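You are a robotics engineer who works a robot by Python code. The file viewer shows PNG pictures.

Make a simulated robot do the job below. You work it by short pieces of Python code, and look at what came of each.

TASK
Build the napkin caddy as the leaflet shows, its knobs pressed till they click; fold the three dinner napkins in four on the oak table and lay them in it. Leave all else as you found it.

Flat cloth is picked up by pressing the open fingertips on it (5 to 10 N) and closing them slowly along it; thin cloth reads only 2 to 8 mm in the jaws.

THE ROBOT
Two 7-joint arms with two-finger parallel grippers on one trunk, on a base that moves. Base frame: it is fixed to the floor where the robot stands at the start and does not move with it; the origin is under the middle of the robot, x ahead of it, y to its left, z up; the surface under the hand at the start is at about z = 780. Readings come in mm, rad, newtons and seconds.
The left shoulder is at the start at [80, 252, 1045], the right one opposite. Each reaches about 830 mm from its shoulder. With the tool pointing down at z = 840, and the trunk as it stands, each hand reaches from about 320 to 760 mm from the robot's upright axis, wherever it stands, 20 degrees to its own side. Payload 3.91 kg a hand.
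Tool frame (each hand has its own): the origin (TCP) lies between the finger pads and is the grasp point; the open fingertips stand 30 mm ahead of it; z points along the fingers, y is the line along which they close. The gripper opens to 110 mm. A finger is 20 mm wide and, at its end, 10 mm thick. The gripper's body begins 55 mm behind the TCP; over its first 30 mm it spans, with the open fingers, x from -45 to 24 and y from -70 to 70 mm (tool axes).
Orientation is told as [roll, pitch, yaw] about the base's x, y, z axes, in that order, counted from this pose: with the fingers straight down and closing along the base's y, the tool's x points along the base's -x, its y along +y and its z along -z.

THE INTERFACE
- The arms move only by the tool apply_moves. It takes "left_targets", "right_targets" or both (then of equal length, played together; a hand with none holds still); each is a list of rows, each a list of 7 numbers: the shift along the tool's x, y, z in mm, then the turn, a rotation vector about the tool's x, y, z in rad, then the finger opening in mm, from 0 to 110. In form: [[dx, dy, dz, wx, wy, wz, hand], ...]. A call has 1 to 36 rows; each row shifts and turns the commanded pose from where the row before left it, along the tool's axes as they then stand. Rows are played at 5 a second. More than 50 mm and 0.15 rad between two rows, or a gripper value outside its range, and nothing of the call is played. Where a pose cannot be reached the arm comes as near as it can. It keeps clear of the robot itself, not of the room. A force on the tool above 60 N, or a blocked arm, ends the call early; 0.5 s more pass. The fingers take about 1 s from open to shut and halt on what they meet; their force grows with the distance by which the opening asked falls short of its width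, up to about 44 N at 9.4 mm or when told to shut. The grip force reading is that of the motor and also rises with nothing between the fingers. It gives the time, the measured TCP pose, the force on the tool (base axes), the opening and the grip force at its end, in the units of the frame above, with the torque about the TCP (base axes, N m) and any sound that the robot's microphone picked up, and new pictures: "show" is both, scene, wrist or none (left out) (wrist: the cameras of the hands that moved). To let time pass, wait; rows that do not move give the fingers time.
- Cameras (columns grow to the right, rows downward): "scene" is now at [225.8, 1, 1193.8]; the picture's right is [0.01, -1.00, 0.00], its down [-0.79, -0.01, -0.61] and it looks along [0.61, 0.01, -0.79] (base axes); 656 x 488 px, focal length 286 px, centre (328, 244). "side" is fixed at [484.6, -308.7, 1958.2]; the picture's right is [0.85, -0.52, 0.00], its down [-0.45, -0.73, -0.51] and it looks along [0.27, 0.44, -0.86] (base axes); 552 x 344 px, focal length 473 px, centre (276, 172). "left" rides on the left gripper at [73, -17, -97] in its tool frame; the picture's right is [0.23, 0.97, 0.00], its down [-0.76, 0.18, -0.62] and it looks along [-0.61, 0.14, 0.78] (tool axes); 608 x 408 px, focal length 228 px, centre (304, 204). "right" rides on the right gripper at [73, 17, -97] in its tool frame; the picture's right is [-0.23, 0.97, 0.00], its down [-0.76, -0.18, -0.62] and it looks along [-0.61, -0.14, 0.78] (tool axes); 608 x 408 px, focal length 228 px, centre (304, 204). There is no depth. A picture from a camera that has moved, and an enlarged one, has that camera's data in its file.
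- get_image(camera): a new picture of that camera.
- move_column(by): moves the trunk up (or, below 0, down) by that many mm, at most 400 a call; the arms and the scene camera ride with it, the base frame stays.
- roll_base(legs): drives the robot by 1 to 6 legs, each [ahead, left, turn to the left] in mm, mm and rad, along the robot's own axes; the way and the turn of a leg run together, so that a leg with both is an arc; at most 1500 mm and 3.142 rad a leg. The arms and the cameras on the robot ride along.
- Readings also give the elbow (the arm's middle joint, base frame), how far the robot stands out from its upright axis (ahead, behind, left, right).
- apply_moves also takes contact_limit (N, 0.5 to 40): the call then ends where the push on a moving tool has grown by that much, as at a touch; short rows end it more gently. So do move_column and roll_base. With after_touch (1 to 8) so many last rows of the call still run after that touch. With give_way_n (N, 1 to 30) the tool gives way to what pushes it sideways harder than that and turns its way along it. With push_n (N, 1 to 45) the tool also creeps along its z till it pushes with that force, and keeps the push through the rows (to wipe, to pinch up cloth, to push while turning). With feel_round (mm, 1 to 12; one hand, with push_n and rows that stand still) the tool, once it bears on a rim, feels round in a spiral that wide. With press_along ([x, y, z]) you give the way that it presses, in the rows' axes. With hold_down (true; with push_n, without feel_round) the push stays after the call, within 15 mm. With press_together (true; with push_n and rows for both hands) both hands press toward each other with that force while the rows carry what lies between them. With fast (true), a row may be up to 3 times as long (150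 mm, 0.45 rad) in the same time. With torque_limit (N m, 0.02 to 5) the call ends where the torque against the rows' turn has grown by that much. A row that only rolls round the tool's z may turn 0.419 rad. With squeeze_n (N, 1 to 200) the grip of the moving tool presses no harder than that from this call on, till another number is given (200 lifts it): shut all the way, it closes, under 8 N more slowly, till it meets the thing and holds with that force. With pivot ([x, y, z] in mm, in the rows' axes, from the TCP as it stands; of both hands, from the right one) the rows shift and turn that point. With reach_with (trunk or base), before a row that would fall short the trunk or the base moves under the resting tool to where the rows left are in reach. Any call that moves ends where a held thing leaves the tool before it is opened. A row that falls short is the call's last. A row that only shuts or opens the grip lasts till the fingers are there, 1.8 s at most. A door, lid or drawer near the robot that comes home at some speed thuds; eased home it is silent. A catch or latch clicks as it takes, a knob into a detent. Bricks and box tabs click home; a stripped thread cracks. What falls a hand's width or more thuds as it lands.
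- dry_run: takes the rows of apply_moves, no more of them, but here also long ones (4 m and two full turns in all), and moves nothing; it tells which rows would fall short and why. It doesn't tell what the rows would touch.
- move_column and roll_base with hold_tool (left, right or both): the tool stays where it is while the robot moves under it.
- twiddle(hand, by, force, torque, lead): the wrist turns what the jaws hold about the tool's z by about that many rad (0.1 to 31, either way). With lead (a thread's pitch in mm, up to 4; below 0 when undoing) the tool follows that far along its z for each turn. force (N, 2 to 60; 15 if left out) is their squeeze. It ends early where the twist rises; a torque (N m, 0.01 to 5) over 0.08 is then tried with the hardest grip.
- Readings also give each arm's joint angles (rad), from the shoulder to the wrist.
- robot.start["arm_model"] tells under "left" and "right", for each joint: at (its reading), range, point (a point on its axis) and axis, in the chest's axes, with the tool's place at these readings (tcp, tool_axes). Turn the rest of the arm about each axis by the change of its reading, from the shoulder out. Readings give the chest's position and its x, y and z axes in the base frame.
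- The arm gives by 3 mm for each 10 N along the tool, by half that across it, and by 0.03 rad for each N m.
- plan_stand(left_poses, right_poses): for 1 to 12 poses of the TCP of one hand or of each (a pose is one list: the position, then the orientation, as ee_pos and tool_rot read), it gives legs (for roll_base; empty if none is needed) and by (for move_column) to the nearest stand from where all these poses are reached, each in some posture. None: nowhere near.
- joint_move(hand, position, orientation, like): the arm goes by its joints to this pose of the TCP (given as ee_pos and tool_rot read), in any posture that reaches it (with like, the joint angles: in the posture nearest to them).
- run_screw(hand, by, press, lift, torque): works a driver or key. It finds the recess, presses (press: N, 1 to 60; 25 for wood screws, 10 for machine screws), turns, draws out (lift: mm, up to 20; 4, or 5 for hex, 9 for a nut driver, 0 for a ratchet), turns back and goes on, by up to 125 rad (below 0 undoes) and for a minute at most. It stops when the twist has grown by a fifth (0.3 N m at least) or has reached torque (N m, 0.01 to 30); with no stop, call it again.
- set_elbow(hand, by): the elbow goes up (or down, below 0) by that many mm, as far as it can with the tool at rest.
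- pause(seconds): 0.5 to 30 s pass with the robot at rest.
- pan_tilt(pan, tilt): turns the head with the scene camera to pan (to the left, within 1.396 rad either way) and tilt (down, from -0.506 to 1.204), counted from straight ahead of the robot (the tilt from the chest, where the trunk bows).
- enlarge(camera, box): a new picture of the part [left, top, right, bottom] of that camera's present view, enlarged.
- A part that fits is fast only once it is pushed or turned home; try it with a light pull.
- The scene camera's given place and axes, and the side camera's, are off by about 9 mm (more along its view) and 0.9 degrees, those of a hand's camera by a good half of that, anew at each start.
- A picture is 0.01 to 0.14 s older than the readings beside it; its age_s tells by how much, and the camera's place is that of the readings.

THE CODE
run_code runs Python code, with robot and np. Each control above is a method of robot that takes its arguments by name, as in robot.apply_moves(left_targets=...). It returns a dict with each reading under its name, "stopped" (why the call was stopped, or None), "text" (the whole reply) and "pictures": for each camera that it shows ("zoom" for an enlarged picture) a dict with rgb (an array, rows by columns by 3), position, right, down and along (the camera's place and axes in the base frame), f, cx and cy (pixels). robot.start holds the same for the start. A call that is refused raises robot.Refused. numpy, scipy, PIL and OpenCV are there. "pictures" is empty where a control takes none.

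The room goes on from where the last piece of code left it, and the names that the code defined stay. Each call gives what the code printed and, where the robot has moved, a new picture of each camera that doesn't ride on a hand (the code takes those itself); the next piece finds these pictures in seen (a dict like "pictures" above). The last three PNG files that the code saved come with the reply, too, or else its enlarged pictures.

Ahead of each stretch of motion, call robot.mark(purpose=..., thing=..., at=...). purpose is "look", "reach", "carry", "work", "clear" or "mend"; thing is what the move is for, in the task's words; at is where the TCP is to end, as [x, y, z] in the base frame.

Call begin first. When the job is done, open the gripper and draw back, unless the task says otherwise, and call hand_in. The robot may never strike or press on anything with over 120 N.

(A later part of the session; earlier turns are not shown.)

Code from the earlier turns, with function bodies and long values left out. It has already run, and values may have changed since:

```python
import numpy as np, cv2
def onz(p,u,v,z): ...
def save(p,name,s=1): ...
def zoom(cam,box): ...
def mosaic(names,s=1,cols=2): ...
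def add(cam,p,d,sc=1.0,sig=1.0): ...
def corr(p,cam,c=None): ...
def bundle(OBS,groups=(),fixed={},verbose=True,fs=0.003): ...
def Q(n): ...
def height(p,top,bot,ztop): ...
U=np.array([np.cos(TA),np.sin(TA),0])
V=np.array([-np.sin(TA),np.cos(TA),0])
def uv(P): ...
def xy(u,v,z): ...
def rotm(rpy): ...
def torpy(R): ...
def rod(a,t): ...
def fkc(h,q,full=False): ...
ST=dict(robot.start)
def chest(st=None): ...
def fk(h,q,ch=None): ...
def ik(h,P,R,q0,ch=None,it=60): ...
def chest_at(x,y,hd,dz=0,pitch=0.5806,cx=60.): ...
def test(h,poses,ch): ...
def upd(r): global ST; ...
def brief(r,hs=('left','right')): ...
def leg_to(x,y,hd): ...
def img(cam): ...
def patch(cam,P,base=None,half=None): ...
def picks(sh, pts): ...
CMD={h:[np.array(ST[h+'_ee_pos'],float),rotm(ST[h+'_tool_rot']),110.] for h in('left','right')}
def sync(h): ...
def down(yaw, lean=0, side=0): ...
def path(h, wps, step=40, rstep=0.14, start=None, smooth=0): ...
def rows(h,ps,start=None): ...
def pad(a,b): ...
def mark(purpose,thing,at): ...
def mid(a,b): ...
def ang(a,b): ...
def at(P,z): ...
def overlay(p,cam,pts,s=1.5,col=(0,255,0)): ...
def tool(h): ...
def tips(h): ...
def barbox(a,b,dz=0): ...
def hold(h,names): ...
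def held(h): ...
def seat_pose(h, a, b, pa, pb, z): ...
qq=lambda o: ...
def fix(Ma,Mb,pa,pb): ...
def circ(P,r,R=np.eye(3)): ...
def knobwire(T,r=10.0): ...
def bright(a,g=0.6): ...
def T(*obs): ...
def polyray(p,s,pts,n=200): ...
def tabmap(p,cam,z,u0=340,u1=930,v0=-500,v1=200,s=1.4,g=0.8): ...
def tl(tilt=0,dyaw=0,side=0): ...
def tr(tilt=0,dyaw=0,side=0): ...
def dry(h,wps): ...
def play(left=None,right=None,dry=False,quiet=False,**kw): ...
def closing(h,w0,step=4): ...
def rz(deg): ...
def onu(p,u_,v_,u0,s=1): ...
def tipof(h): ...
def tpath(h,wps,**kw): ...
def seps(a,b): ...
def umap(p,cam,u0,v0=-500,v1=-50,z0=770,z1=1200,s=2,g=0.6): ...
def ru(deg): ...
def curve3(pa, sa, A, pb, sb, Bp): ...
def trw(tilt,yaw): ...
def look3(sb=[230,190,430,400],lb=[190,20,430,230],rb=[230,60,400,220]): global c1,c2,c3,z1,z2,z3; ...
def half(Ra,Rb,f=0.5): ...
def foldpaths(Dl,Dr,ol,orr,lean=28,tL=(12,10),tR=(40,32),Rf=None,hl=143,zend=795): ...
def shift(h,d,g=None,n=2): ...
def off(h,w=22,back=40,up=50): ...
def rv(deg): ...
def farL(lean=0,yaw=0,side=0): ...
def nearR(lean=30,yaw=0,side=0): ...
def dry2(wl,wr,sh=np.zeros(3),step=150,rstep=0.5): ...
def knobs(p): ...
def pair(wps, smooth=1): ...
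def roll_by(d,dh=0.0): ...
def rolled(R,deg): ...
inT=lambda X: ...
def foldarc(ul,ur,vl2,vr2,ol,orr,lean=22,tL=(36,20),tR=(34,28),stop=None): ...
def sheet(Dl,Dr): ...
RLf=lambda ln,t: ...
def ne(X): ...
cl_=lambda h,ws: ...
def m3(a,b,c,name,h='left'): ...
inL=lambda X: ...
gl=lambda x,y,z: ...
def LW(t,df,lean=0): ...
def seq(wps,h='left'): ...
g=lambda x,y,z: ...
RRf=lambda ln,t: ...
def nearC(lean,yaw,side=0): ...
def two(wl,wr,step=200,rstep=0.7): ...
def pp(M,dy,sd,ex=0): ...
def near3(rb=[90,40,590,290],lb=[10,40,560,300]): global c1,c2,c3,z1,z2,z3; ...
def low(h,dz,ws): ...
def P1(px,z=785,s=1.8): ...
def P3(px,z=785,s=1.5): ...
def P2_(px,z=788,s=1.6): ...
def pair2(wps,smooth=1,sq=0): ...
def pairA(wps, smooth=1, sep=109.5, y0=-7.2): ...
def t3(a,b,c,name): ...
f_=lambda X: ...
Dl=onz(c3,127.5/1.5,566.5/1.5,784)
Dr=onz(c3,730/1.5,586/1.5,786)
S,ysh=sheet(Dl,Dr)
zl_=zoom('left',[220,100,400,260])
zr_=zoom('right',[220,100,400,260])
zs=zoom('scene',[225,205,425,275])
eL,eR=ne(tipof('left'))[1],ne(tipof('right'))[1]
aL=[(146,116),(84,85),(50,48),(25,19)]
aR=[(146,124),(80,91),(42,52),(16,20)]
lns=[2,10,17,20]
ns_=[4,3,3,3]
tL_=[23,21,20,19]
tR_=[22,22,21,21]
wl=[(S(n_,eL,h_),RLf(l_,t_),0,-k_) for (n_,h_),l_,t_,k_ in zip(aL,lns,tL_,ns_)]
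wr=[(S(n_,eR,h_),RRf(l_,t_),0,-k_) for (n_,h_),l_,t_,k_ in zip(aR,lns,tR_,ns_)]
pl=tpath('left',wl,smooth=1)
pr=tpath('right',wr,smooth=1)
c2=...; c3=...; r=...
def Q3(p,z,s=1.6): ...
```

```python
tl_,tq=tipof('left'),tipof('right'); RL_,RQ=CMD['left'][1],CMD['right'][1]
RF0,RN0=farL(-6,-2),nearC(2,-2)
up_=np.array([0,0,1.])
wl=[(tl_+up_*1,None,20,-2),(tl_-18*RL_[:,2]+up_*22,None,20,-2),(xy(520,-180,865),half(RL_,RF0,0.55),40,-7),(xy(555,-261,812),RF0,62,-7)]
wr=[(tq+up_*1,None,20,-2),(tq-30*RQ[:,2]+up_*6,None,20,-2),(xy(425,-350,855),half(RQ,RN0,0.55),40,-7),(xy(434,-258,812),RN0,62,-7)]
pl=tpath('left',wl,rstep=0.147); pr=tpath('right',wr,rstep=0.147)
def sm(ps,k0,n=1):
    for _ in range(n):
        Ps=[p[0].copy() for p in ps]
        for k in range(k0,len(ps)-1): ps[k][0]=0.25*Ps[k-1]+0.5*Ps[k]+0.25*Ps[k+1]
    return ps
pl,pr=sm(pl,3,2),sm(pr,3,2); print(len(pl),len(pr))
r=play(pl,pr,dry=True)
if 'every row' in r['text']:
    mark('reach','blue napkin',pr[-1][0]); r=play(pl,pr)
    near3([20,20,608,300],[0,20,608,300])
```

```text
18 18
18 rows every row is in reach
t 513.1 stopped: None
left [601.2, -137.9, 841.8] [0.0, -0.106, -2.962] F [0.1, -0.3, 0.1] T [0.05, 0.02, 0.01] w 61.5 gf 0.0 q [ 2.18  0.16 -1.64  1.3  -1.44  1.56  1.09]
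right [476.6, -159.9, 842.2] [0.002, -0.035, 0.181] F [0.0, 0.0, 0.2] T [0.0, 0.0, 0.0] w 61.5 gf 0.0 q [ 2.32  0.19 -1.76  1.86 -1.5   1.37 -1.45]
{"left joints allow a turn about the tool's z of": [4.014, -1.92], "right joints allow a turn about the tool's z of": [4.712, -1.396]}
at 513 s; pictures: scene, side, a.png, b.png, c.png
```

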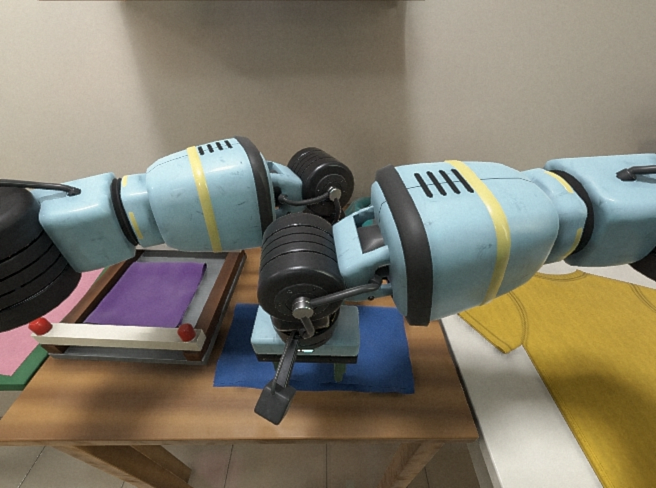

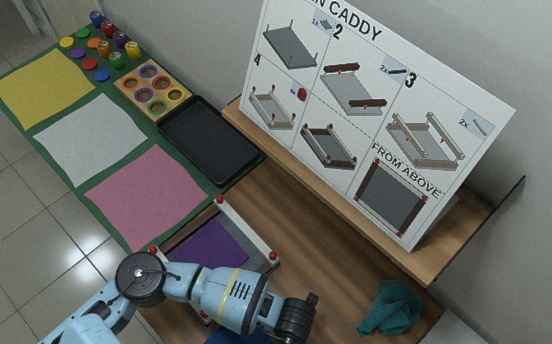

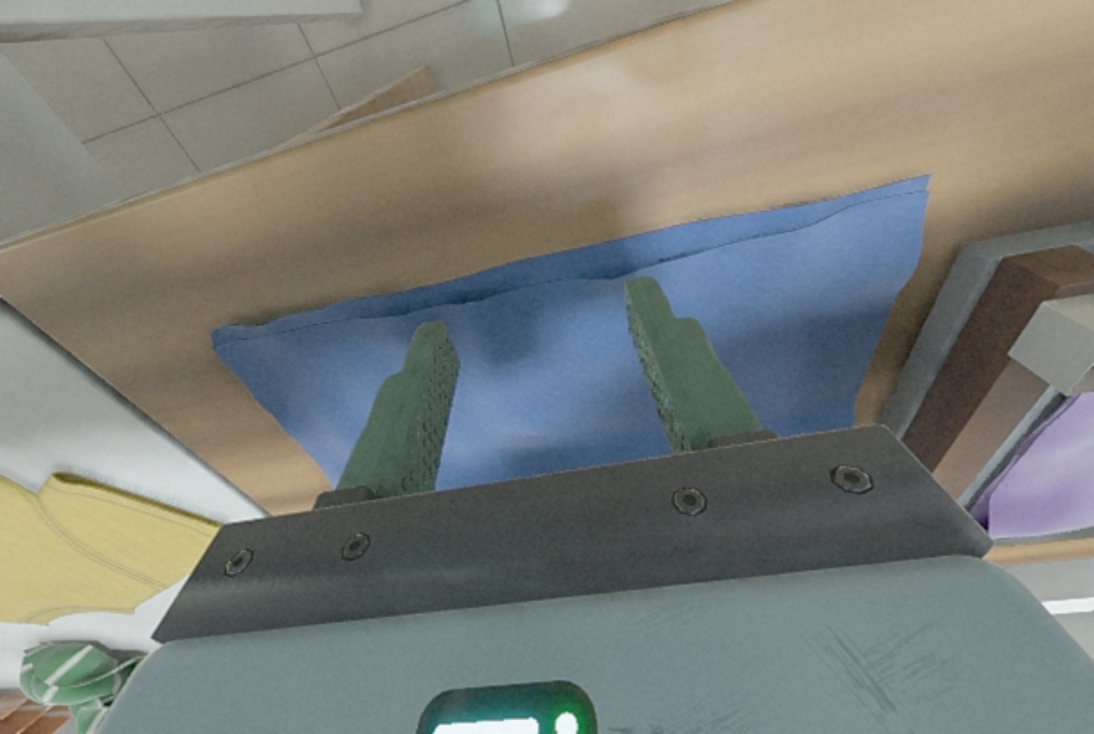

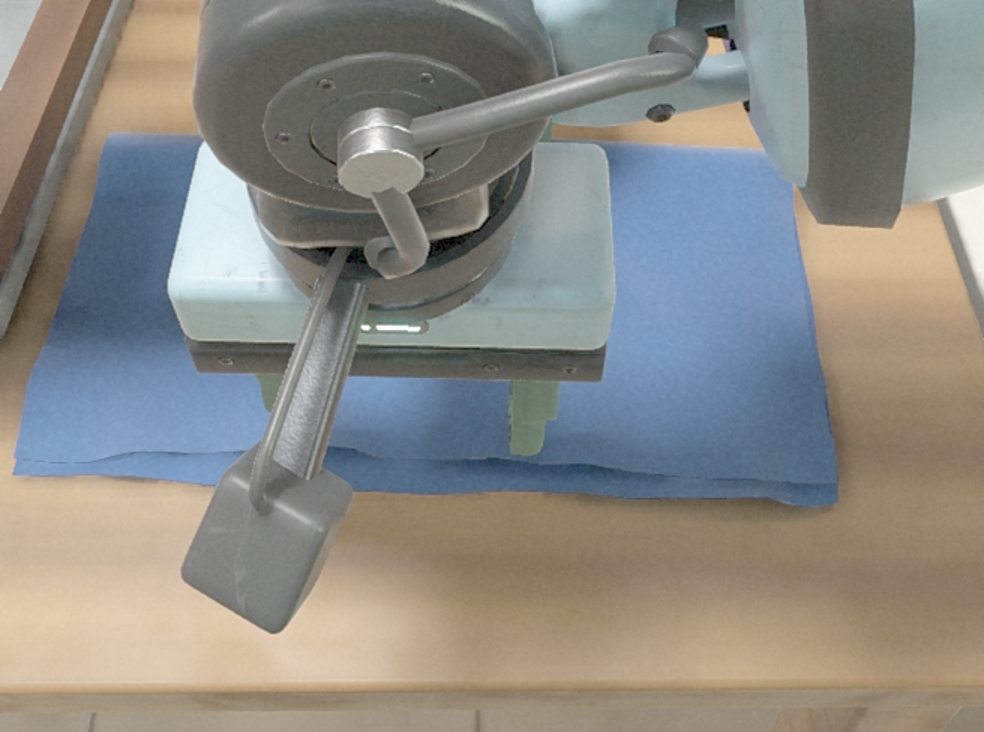

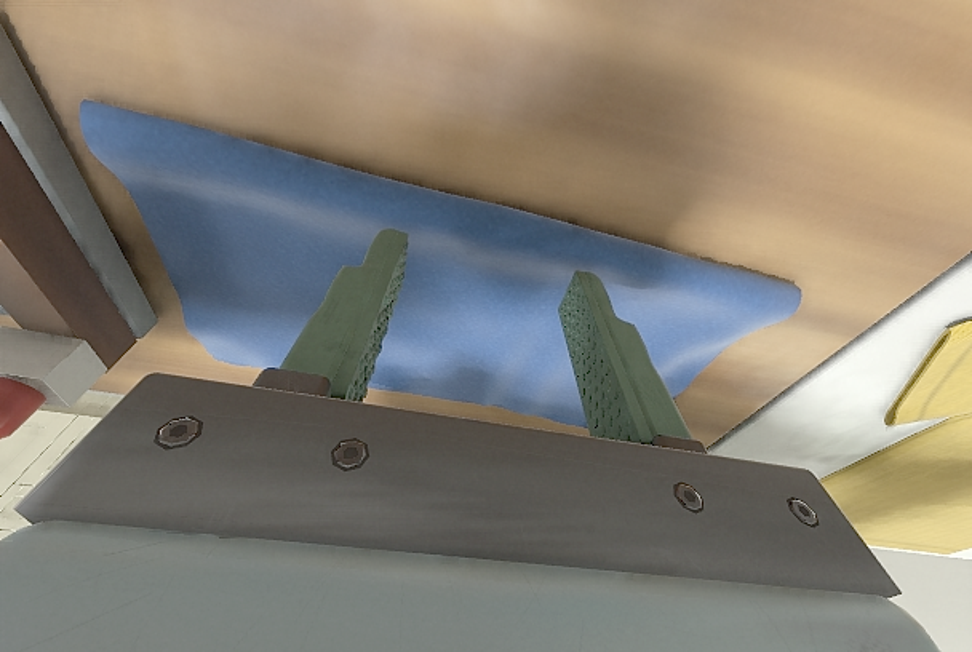

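```python
for nm_,p,z_ in (('Nl',(931,175),784),('Nl top',(928,192),787),('Nr',(212,330),786),('Nr top',(214,346),788),('low',(620,240),784),('low',(430,285),784),('top',(620,277),788),('top',(430,307),788),('finger r',(430,322),812),('finger l',(640,279),812)): print(nm_,P1(p,z_))
for nm_,p,z_ in (('Cl',(82,103),790),('Cr',(800,290),790),('Cm',(450,193),790),('finger l',(392,230),811),('finger r',(584,272),811)): print(nm_,P2_(p,z_))
print(P3((107,135),792),P3((13,474),784),P3((837,503),786))
```

```text
Nl [ 431. -110.  784.]
Nl top [ 436. -111.  787.]
Nr [ 418. -389.  786.]
Nr top [ 424. -393.  788.]
low [ 426. -216.  784.]
low [ 424. -292.  784.]
top [ 439. -218.  788.]
top [ 431. -295.  788.]
finger r [ 424. -288.  812.]
finger l [ 428. -215.  812.]
Cl [ 580. -118.  790.]
Cr [ 564. -407.  790.]
Cm [ 575. -242.  790.]
finger l [ 568. -225.  811.]
finger r [ 566. -297.  811.]
[ 570. -111.  792.] [ 430. -110.  784.] [ 419. -395.  786.]
at 513 s; pictures: none, as the robot has not moved
```

```python
RF0,RN0=farL(-6,-3),nearC(2,-2)
pl=tpath('left',[(xy(558,-261.5,790),RF0,62,-3)]); pr=tpath('right',[(xy(437,-257.5,789),RN0,62,-3)])
mark('reach','blue napkin',pr[-1][0]+[0,0,-5])
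r=play(pl,pr,quiet=True)
ws=[62,62,62,56,50,44,38,32,26,20,14]
r=play(low('left',-3,ws),low('right',-3,ws),push_n=9)
za=zoom('right',[230,100,400,215]); save(bright(za,0.5),'a.png',1.5)
zb=zoom('scene',[275,360,345,410]); save(bright(zb,0.45),'b.png',1.2)
zc=zoom('left',[225,120,395,240]); save(bright(zc,0.55),'c.png',1.5)
```

```text
t 522.2 stopped: None
left [603.4, -139.4, 814.6] [0.002, -0.101, -2.983] F [0.2, -1.1, 9.7] T [-0.09, -0.04, 0.01] w 13.9 gf 1.6 q [ 2.13  0.15 -1.66  1.28 -1.48  1.52  1.06]
right [480.3, -158.2, 813.3] [0.003, -0.038, 0.176] F [1.6, -0.2, 10.0] T [-0.09, -0.07, 0.01] w 14.3 gf 1.6 q [ 2.26  0.18 -1.8   1.84 -1.56  1.34 -1.45]
{'left_mean force': [0.3, -0.84, 9.17], 'right_mean force': [-0.2, -0.71, 9.0], "left joints allow a turn about the tool's z of": [4.014, -1.92], "right joints allow a turn about the tool's z of": [4.363, -1.396]}
at 522 s; pictures: scene, side, a.png, b.png, c.png
```

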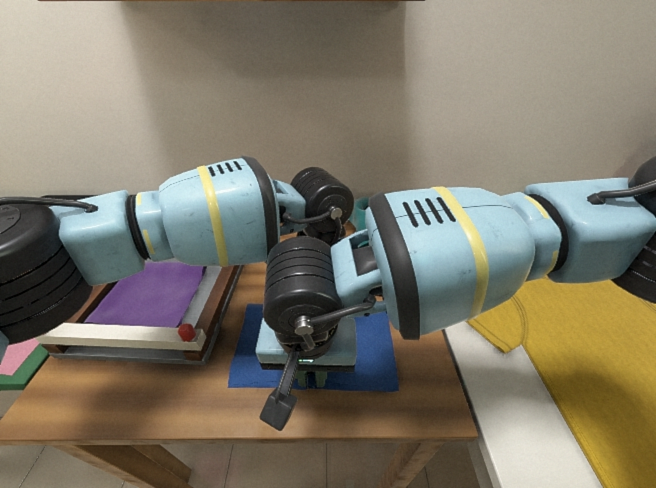

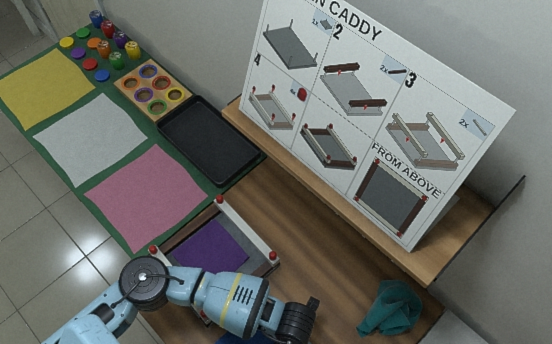

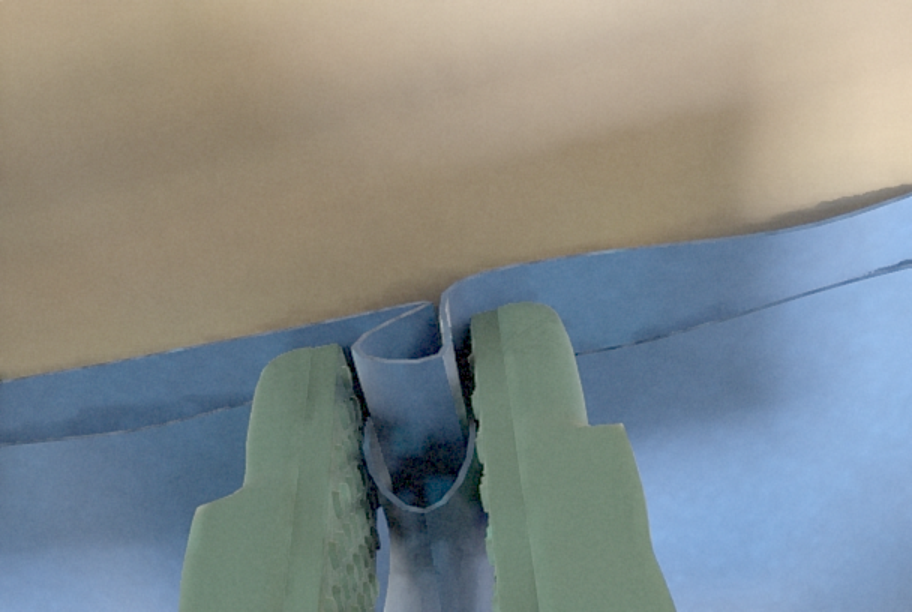

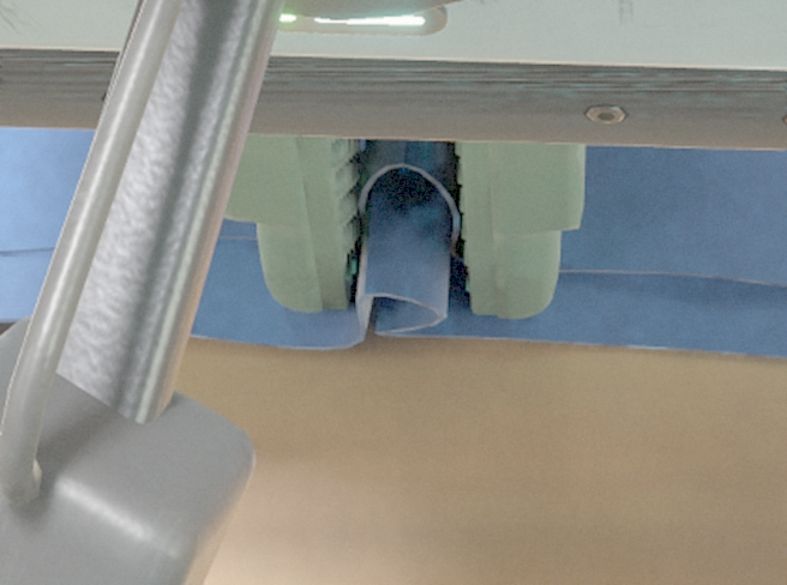

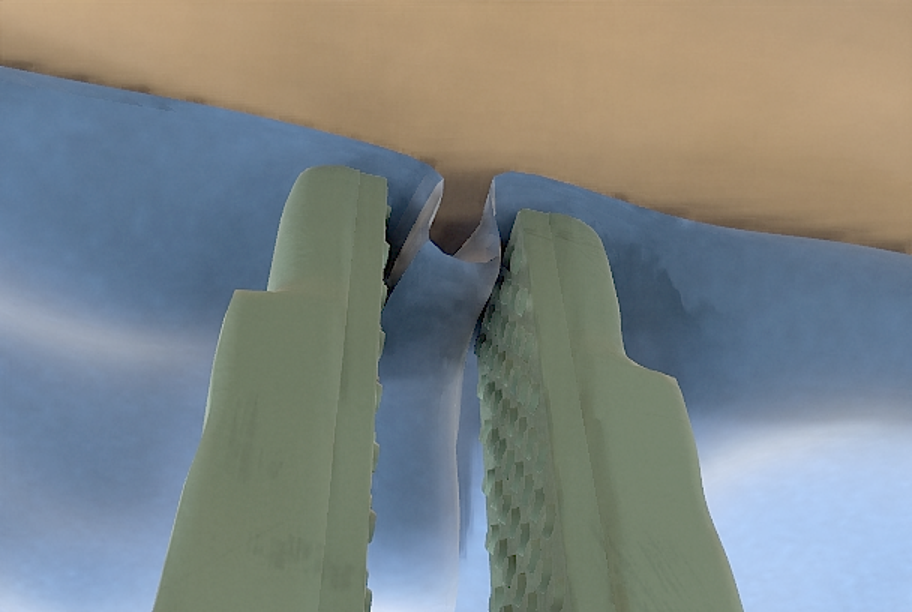

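```python
mark('work','blue napkin',CMD['right'][0])
ws=[0,0,0]
r=play(cl_('left',ws),cl_('right',ws),push_n=9)
a_,b_=tipof('left'),tipof('right'); SEP=np.linalg.norm((a_-b_)[:2]); Y0=np.degrees(np.arctan2((a_-b_)@V,(a_-b_)@U)); m0=(a_+b_)/2; print(SEP,Y0,uv(m0))
for uu,lf,ln in ((585,0,0),(580,2,2),(575,0,0),(585,3,4)):
    pl,pr=pairA([(xy(508,-263,908),-2,0,lf/2,ln/2,4),(xy(uu,-290,913),-3,0,lf,ln,4),(xy(uu,-266,896),-3,0,lf,ln,2),(xy(uu,-229,870),-3,-1,lf,ln,2),(xy(uu,-193,837),-3,-3,lf,ln,3),(xy(uu,-162,806),-3,-5,lf,ln,3),(xy(589,-155,866),-3,-5,lf,ln,3)],sep=SEP,y0=Y0,smooth=0)
    print(uu,lf,ln); play(pl,pr,dry=True)
```

```text
t 523.4 stopped: None
left [603.3, -138.4, 814.6] [0.002, -0.105, -2.976] F [-2.2, -0.8, 7.5] T [-0.01, -0.01, 0.01] w 2.4 gf 44.2 q [ 2.13  0.15 -1.66  1.27 -1.47  1.53  1.06]
right [480.3, -157.6, 813.1] [0.007, -0.037, 0.174] F [1.6, 1.9, 10.6] T [-0.02, -0.03, 0.0] w 2.7 gf 44.4 q [ 2.26  0.18 -1.8   1.84 -1.56  1.34 -1.45]
{'left_mean force': [-2.5, -0.43, 9.68], 'right_mean force': [1.57, 1.85, 8.59], "left joints allow a turn about the tool's z of": [4.014, -1.92], "right joints allow a turn about the tool's z of": [4.363, -1.396]}
120.30698227372257 -3.2962295614811197 [ 497.471 -258.655  783.941]
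585 0 0
21 rows left hand would fall short: row 8 (row 8: the arm would meet the robot's body; short by 12.0 mm and 0.0 rad; another posture of the arm reaches the last pose; with reach_with the robot looks for a place from which the rows are in reach)
right hand would fall short: row 8, 21 (row 8: the arm would meet the other arm; short by 11.0 mm and 0.0 rad; no clear posture reaches the last pose from here; it does with the base 100.0 mm ahead and 0.0 to the left; with reach_with the robot looks for a place from which the rows are in reach)
580 2 2
21 rows right hand would fall short: row 15 (row 15: the arm would meet the other arm; short by 9.0 mm and 0.0 rad; no clear posture reaches the last pose from here; it does with the base 100.0 mm ahead and 0.0 to the left; with reach_with the robot looks for a place from which the rows are in reach)
575 0 0
21 rows every row is in reach
585 3 4
21 rows left hand would fall short: row 8 (row 8: the arm would meet the robot's body; short by 10.0 mm and 0.0 rad; another posture of the arm reaches the last pose; with reach_with the robot looks for a place from which the rows are in reach)
at 523 s; pictures: scene, side
```

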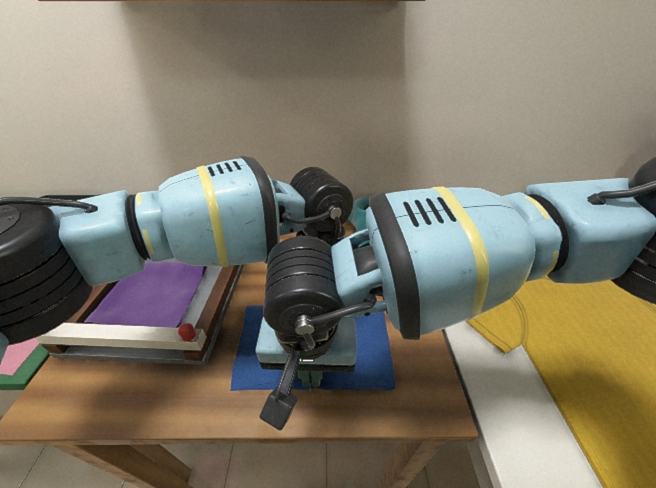

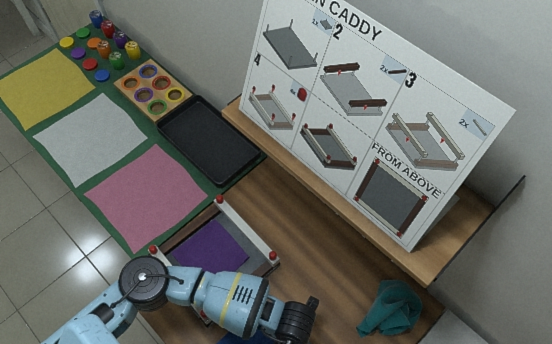

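```python
uu,lf,ln=568,0,2
W1=[(xy(506,-262,908),-3,0,lf/2,ln/2,5),(xy(uu,-286,914),-3,0,lf,ln,4)]
W2=[(xy(uu,-264,896),-3,0,lf,ln,2),(xy(uu,-229,870),-3,-1,lf,ln,2),(xy(uu,-193,837),-3,-3,lf,ln,3),(xy(uu,-162,806),-3,-5,lf,ln,3)]
pl,pr=pairA(W1+W2,sep=SEP,y0=Y0,smooth=0); r=play(pl,pr,dry=True)
if 'every row' in r['text']:
    pl,pr=pairA(W1,sep=SEP,y0=Y0,smooth=1)
    mark('work','blue napkin',pr[-1][0]); r=play(pl,pr)
    for h in ('left','right'):
        P,R=tool(h); print(h,uv(P+30*R[:,2]).round(1),uv(tipof(h)).round(1))
    za=zoom('right',[200,40,440,240]); save(bright(za,0.5),'a.png',1.5)
    zb=zoom('scene',[280,245,380,355]); save(bright(zb,0.45),'b.png',1.5)
    zc=zoom('left',[190,80,390,260]); save(bright(zc,0.55),'c.png',1.5)
```

```text
19 rows every row is in reach
t 525.7 stopped: None
left [677.8, -149.6, 939.9] [-0.003, -0.107, -2.978] F [-0.2, -0.2, -0.4] T [0.01, 0.01, 0.02] w 2.4 gf 44.5 q [ 2.31 -0.16 -1.57  0.59 -1.4   1.76  0.71]
right [553.7, -171.1, 939.3] [0.007, -0.07, 0.183] F [0.0, 0.3, 0.1] T [-0.05, -0.03, -0.02] w 2.7 gf 44.0 q [ 2.42  0.26 -1.64  1.66 -1.38  1.53 -1.72]
{"left joints allow a turn about the tool's z of": [3.665, -2.269], "right joints allow a turn about the tool's z of": [1.571, -1.222]}
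left [ 627.9 -288.7  910.1] [ 627.8 -289.1  914. ]
right [ 507.4 -283.7  909.4] [ 508.2 -282.9  914. ]
at 527 s; pictures: scene, side, a.png, b.png, c.png
```

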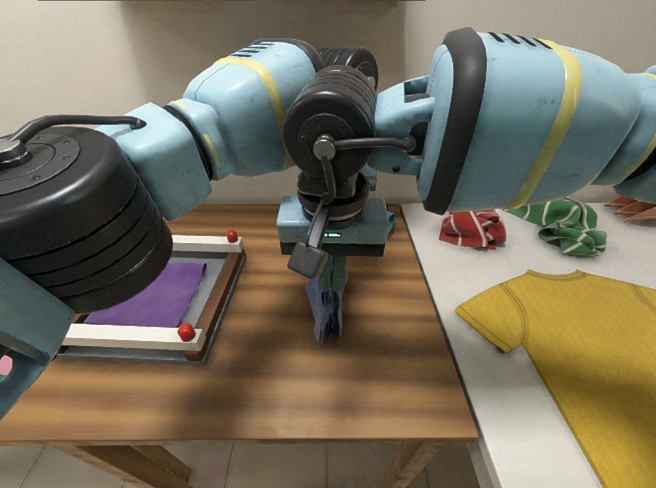

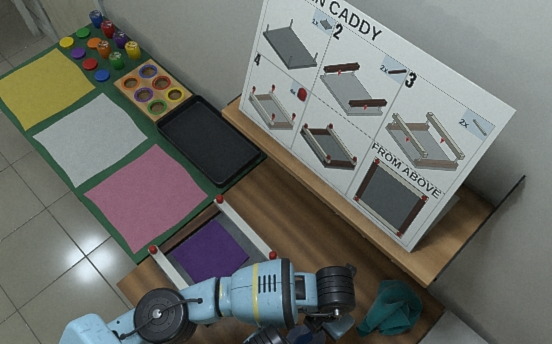

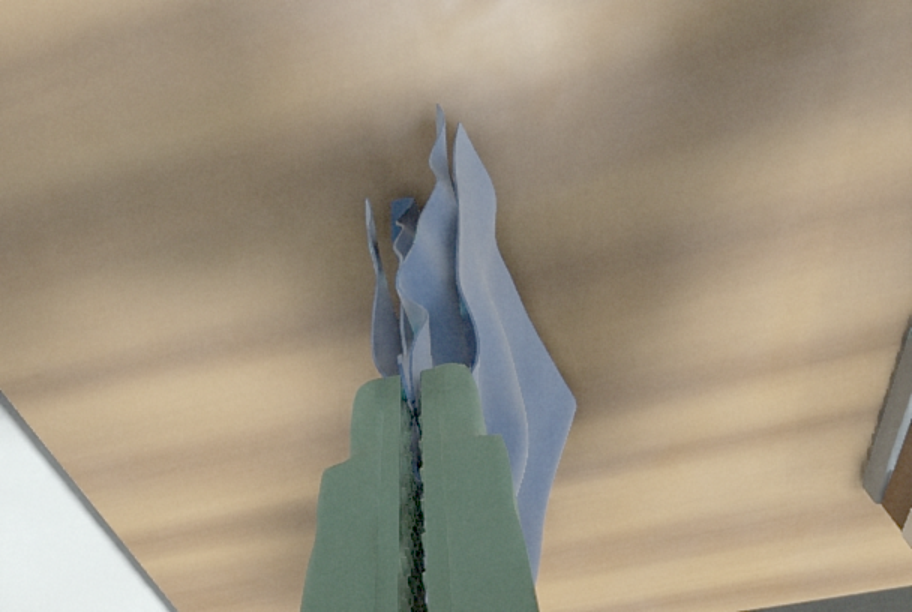

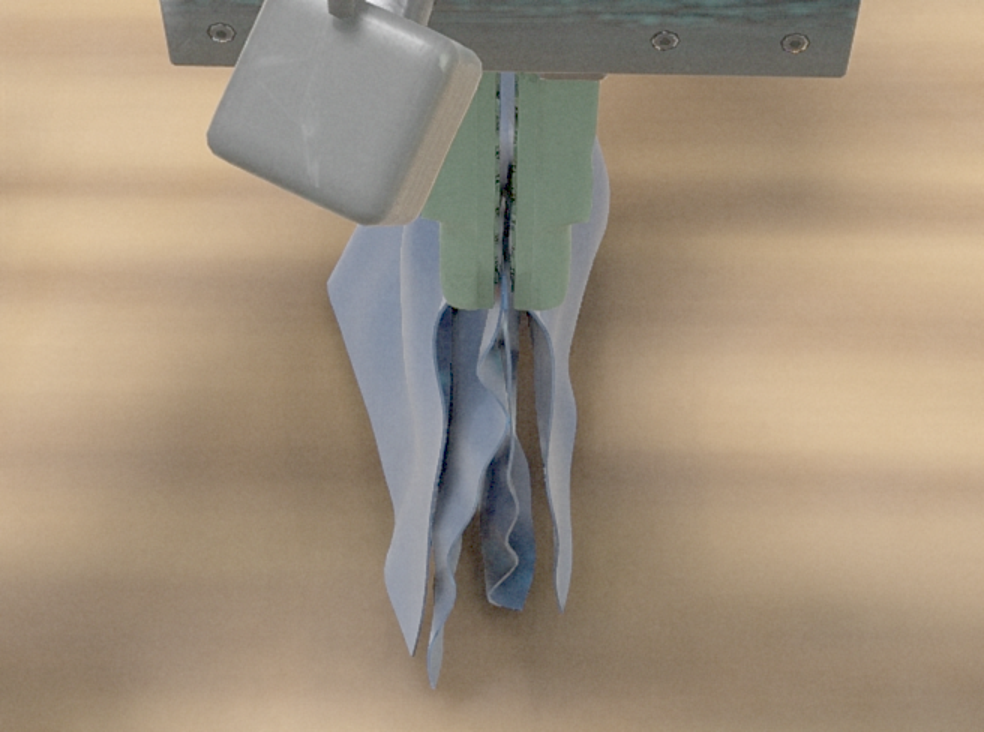

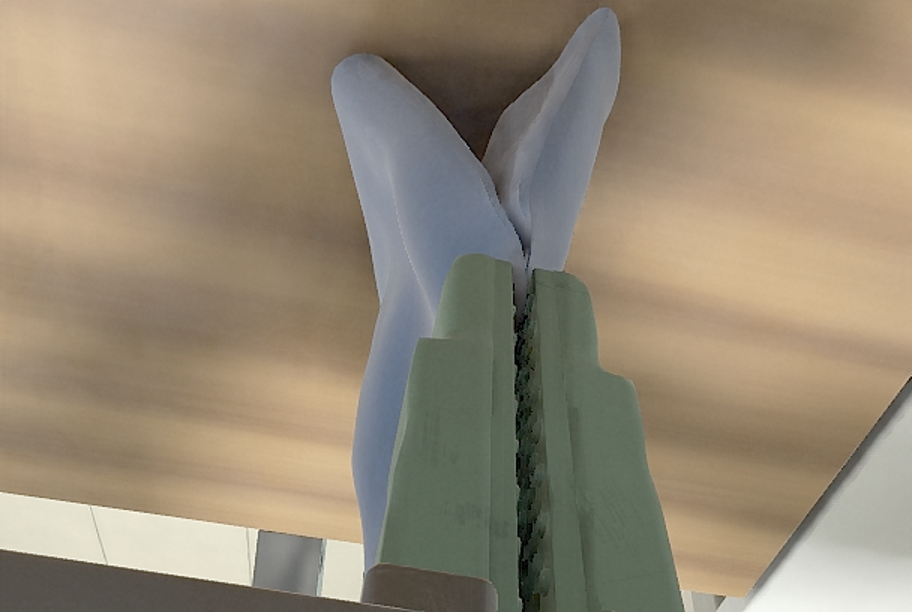

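```python
look3([280,245,380,355],[190,60,390,260],[200,40,440,240])
print(ST['t'])
```

```text
525.7
at 527 s; pictures: a.png, b.png, c.png
```

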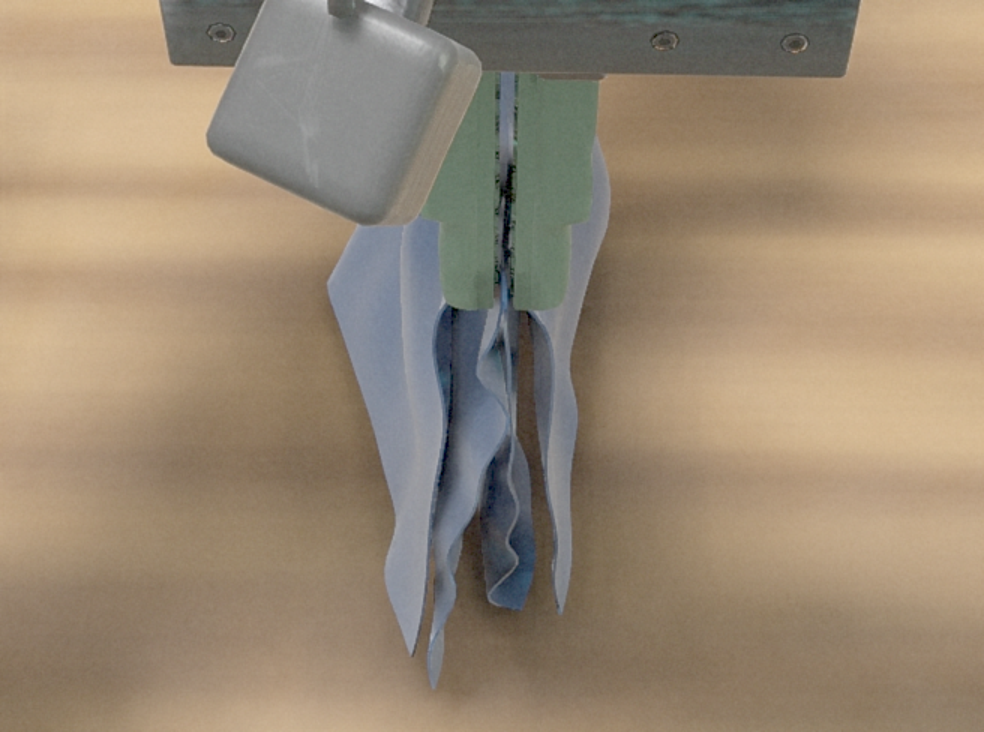

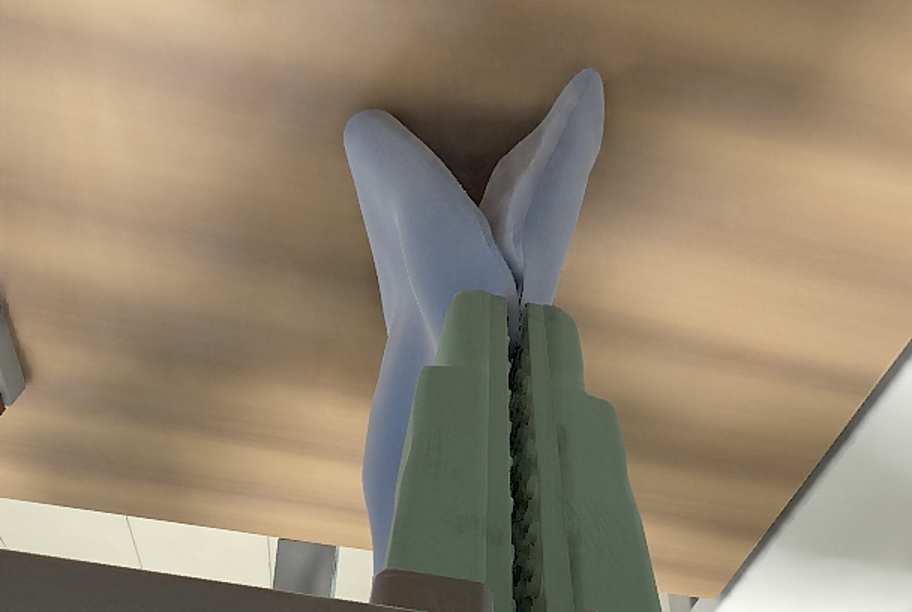

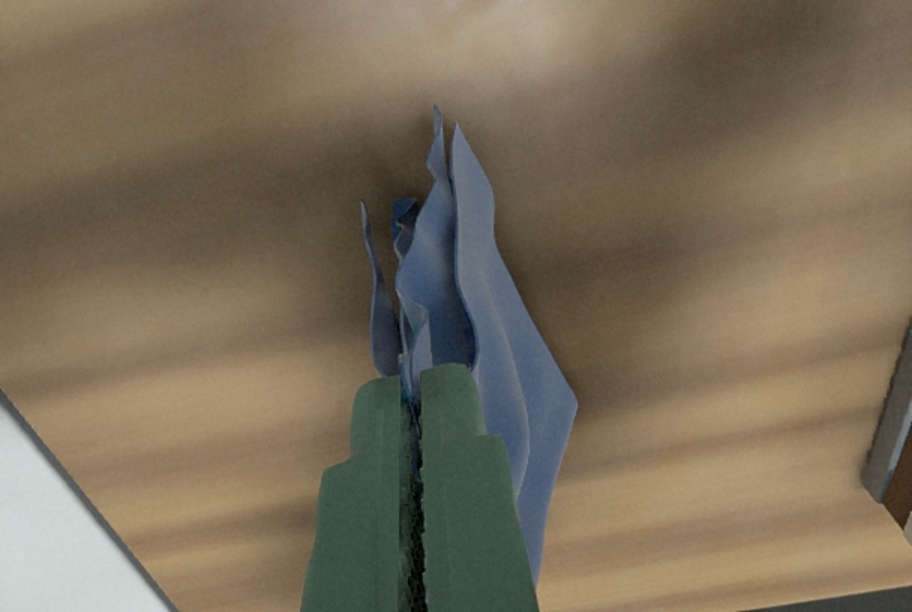

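```python
sync('left'); sync('right')
W2=[(xy(uu,-264,894),-3,0,lf,ln,2),(xy(uu,-229,868),-3,-1,lf,ln,2),(xy(uu,-193,835),-3,-3,lf,ln,3),(xy(uu,-160,803),-3,-5,lf,ln,3)]
pl,pr=pairA(W2,sep=SEP,y0=Y0,smooth=1); r=play(pl,pr,dry=True)
if 'every row' in r['text']:
    mark('work','blue napkin',pr[-1][0]); r=play(pl,pr)
    za=zoom('right',[100,60,420,280]); save(bright(za,0.5),'a.png',1.6); ca=corr(za,'right')
    zb=zoom('scene',[220,280,350,375]); save(bright(zb,0.45),'b.png',1.5); cb=corr(zb,'scene')
    zc=zoom('left',[190,80,560,300]); save(bright(zc,0.55),'c.png',1.5); cc=corr(zc,'left')
```

```text
10 rows every row is in reach
t 529.1 stopped: None
left [650.6, -24.6, 831.1] [0.091, -0.098, -2.984] F [-1.0, -0.4, 0.1] T [0.06, 0.0, 0.03] w 2.4 gf 43.9 q [ 2.12  0.31 -1.6   1.11 -1.45  1.54  0.74]
right [528.0, -45.0, 831.8] [-0.087, -0.066, 0.188] F [0.6, 0.3, -0.1] T [-0.01, -0.05, -0.01] w 2.7 gf 44.1 q [ 2.25 -0.2  -1.78  1.21 -1.48  1.47 -1.72]
{"left joints allow a turn about the tool's z of": [3.665, -2.269], "right joints allow a turn about the tool's z of": [1.222, -1.222]}
at 529 s; pictures: scene, side, a.png, b.png, c.png
```

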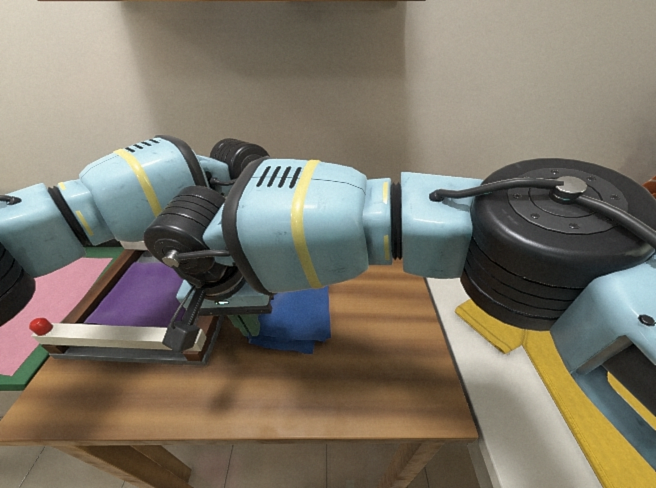

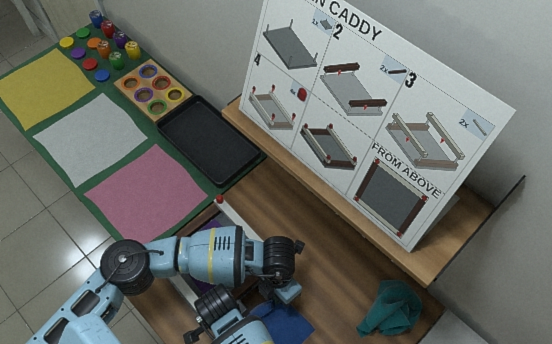

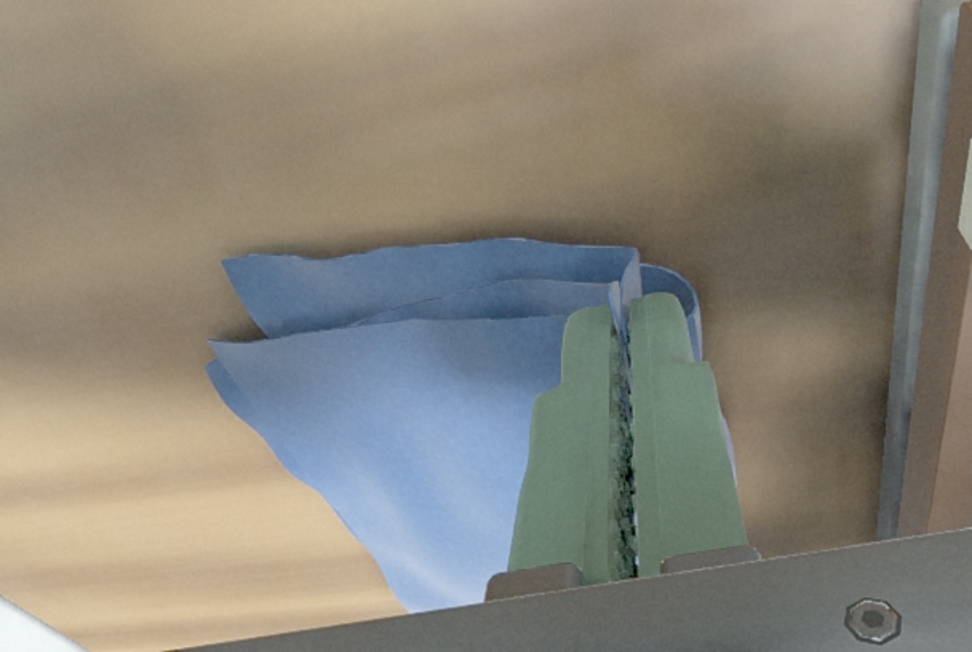

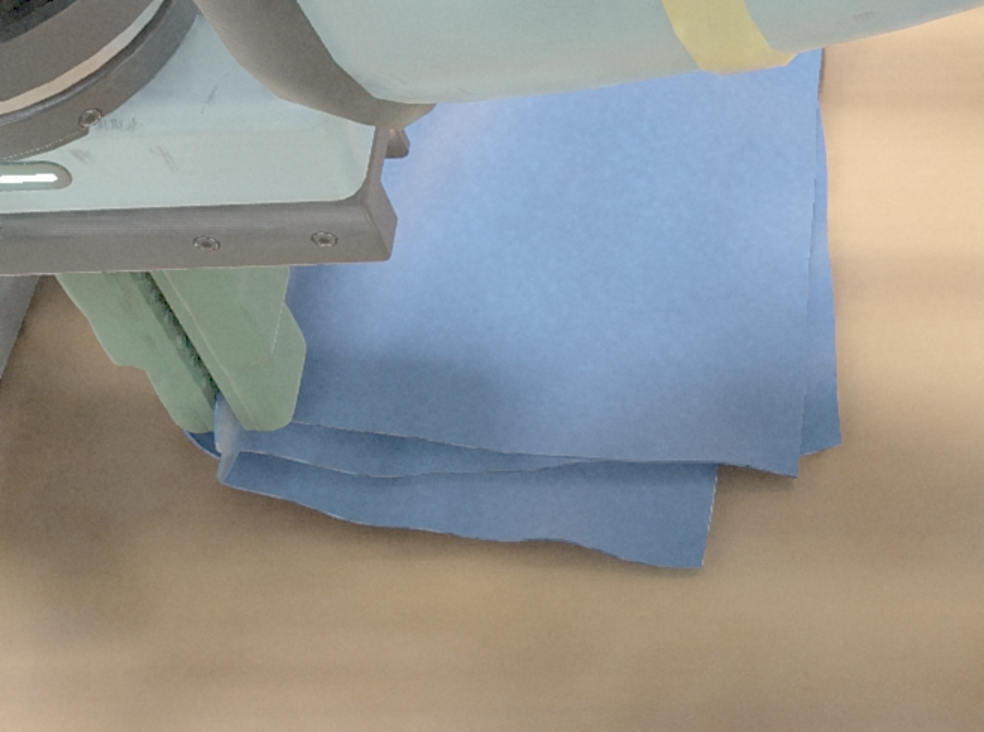

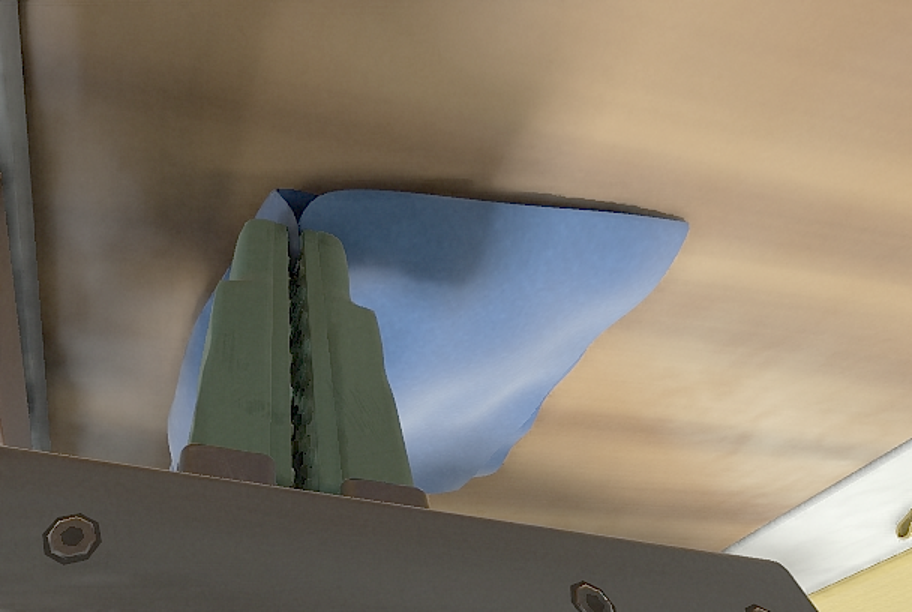

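```python
for nm_,p,z_ in (('top',(797,476),790),('2nd',(842,444),787),('3rd',(702,568),786),('3rd fold',(222,482),790),('top edge',(500,446),792)):
    print(nm_,uv(onz(cb,p[0]/1.5,p[1]/1.5,z_)).round(0))
print('far top',uv(onz(cc,688/1.5,224/1.5,790)).round(0),'far',uv(onz(cc,400/1.5,190/1.5,792)).round(0))
zs=zoom('side',[230,285,330,344]); save(bright(zs,0.55),'c.png',1.5); cs=corr(zs,'side')
print(uv(tipof('left')),uv(tipof('right')), ST['robot x, y, heading'], uv(np.array(list(ST['robot x, y, heading'][:2])+[0.])))
```

```text
top [ 496. -270.  790.]
2nd [ 505. -280.  787.]
3rd [ 477. -251.  786.]
3rd fold [ 495. -149.  790.]
top edge [ 502. -207.  792.]
far top [ 649. -274.  790.] far [ 648. -190.  792.]
[ 627.821 -163.135  803.   ] [ 508.179 -156.865  803.   ] [68.2, -265.8, 0.218] [  10.729 -274.2      0.   ]
at 529 s; pictures: c.png
```

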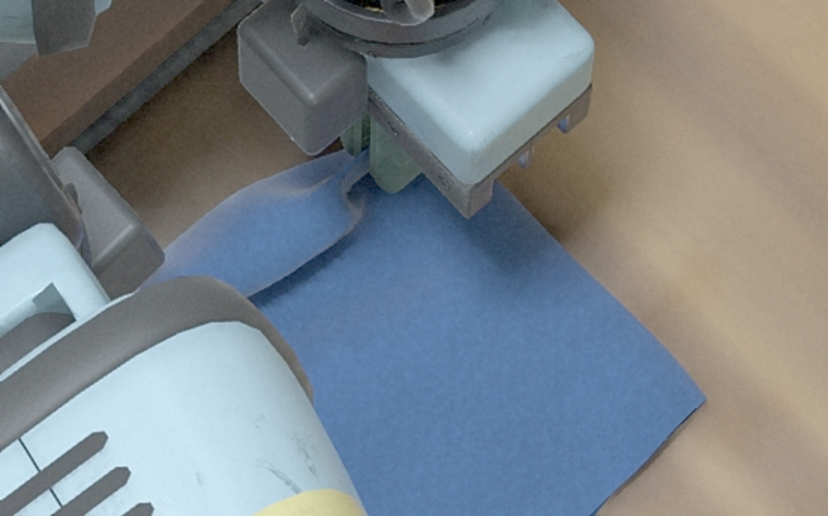

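```python
W3=[(xy(576,-200,852),-3,-2,lf,ln,3),(xy(580,-230,887),-3,0,lf,ln,2)]
W4=[(xy(580,-198,857),-3,-3,lf,ln,3),(xy(580,-160,826),-3,-8,lf,ln,3)]
pl,pr=pairA(W3+W4,sep=SEP,y0=Y0,smooth=0); r=play(pl,pr,dry=True)
if 'every row' in r['text']:
    pl,pr=pairA(W3,sep=SEP,y0=Y0,smooth=1)
    mark('carry','blue napkin',pr[-1][0]+226*V+13*U); r=play(pl,pr,quiet=True)
    r=roll_by(226*V+13*U)
    print(uv(tipof('left')),uv(tipof('right')))
    za=zoom('right',[100,20,460,280]); save(bright(za,0.5),'a.png',1.6); ca=corr(za,'right')
    zb=zoom('scene',[220,250,420,390]); save(bright(zb,0.45),'b.png',1.5); cb=corr(zb,'scene')
    zc=zoom('left',[150,40,520,300]); save(bright(zc,0.55),'c.png',1.5); cc=corr(zc,'left')
```

```text
11 rows every row is in reach
None None stand [ 21.  -48.5   0. ] 0.46
[652.407  -6.769 886.253] [532.997  -1.582 886.474]
at 534 s; pictures: scene, side, a.png, b.png, c.png
```

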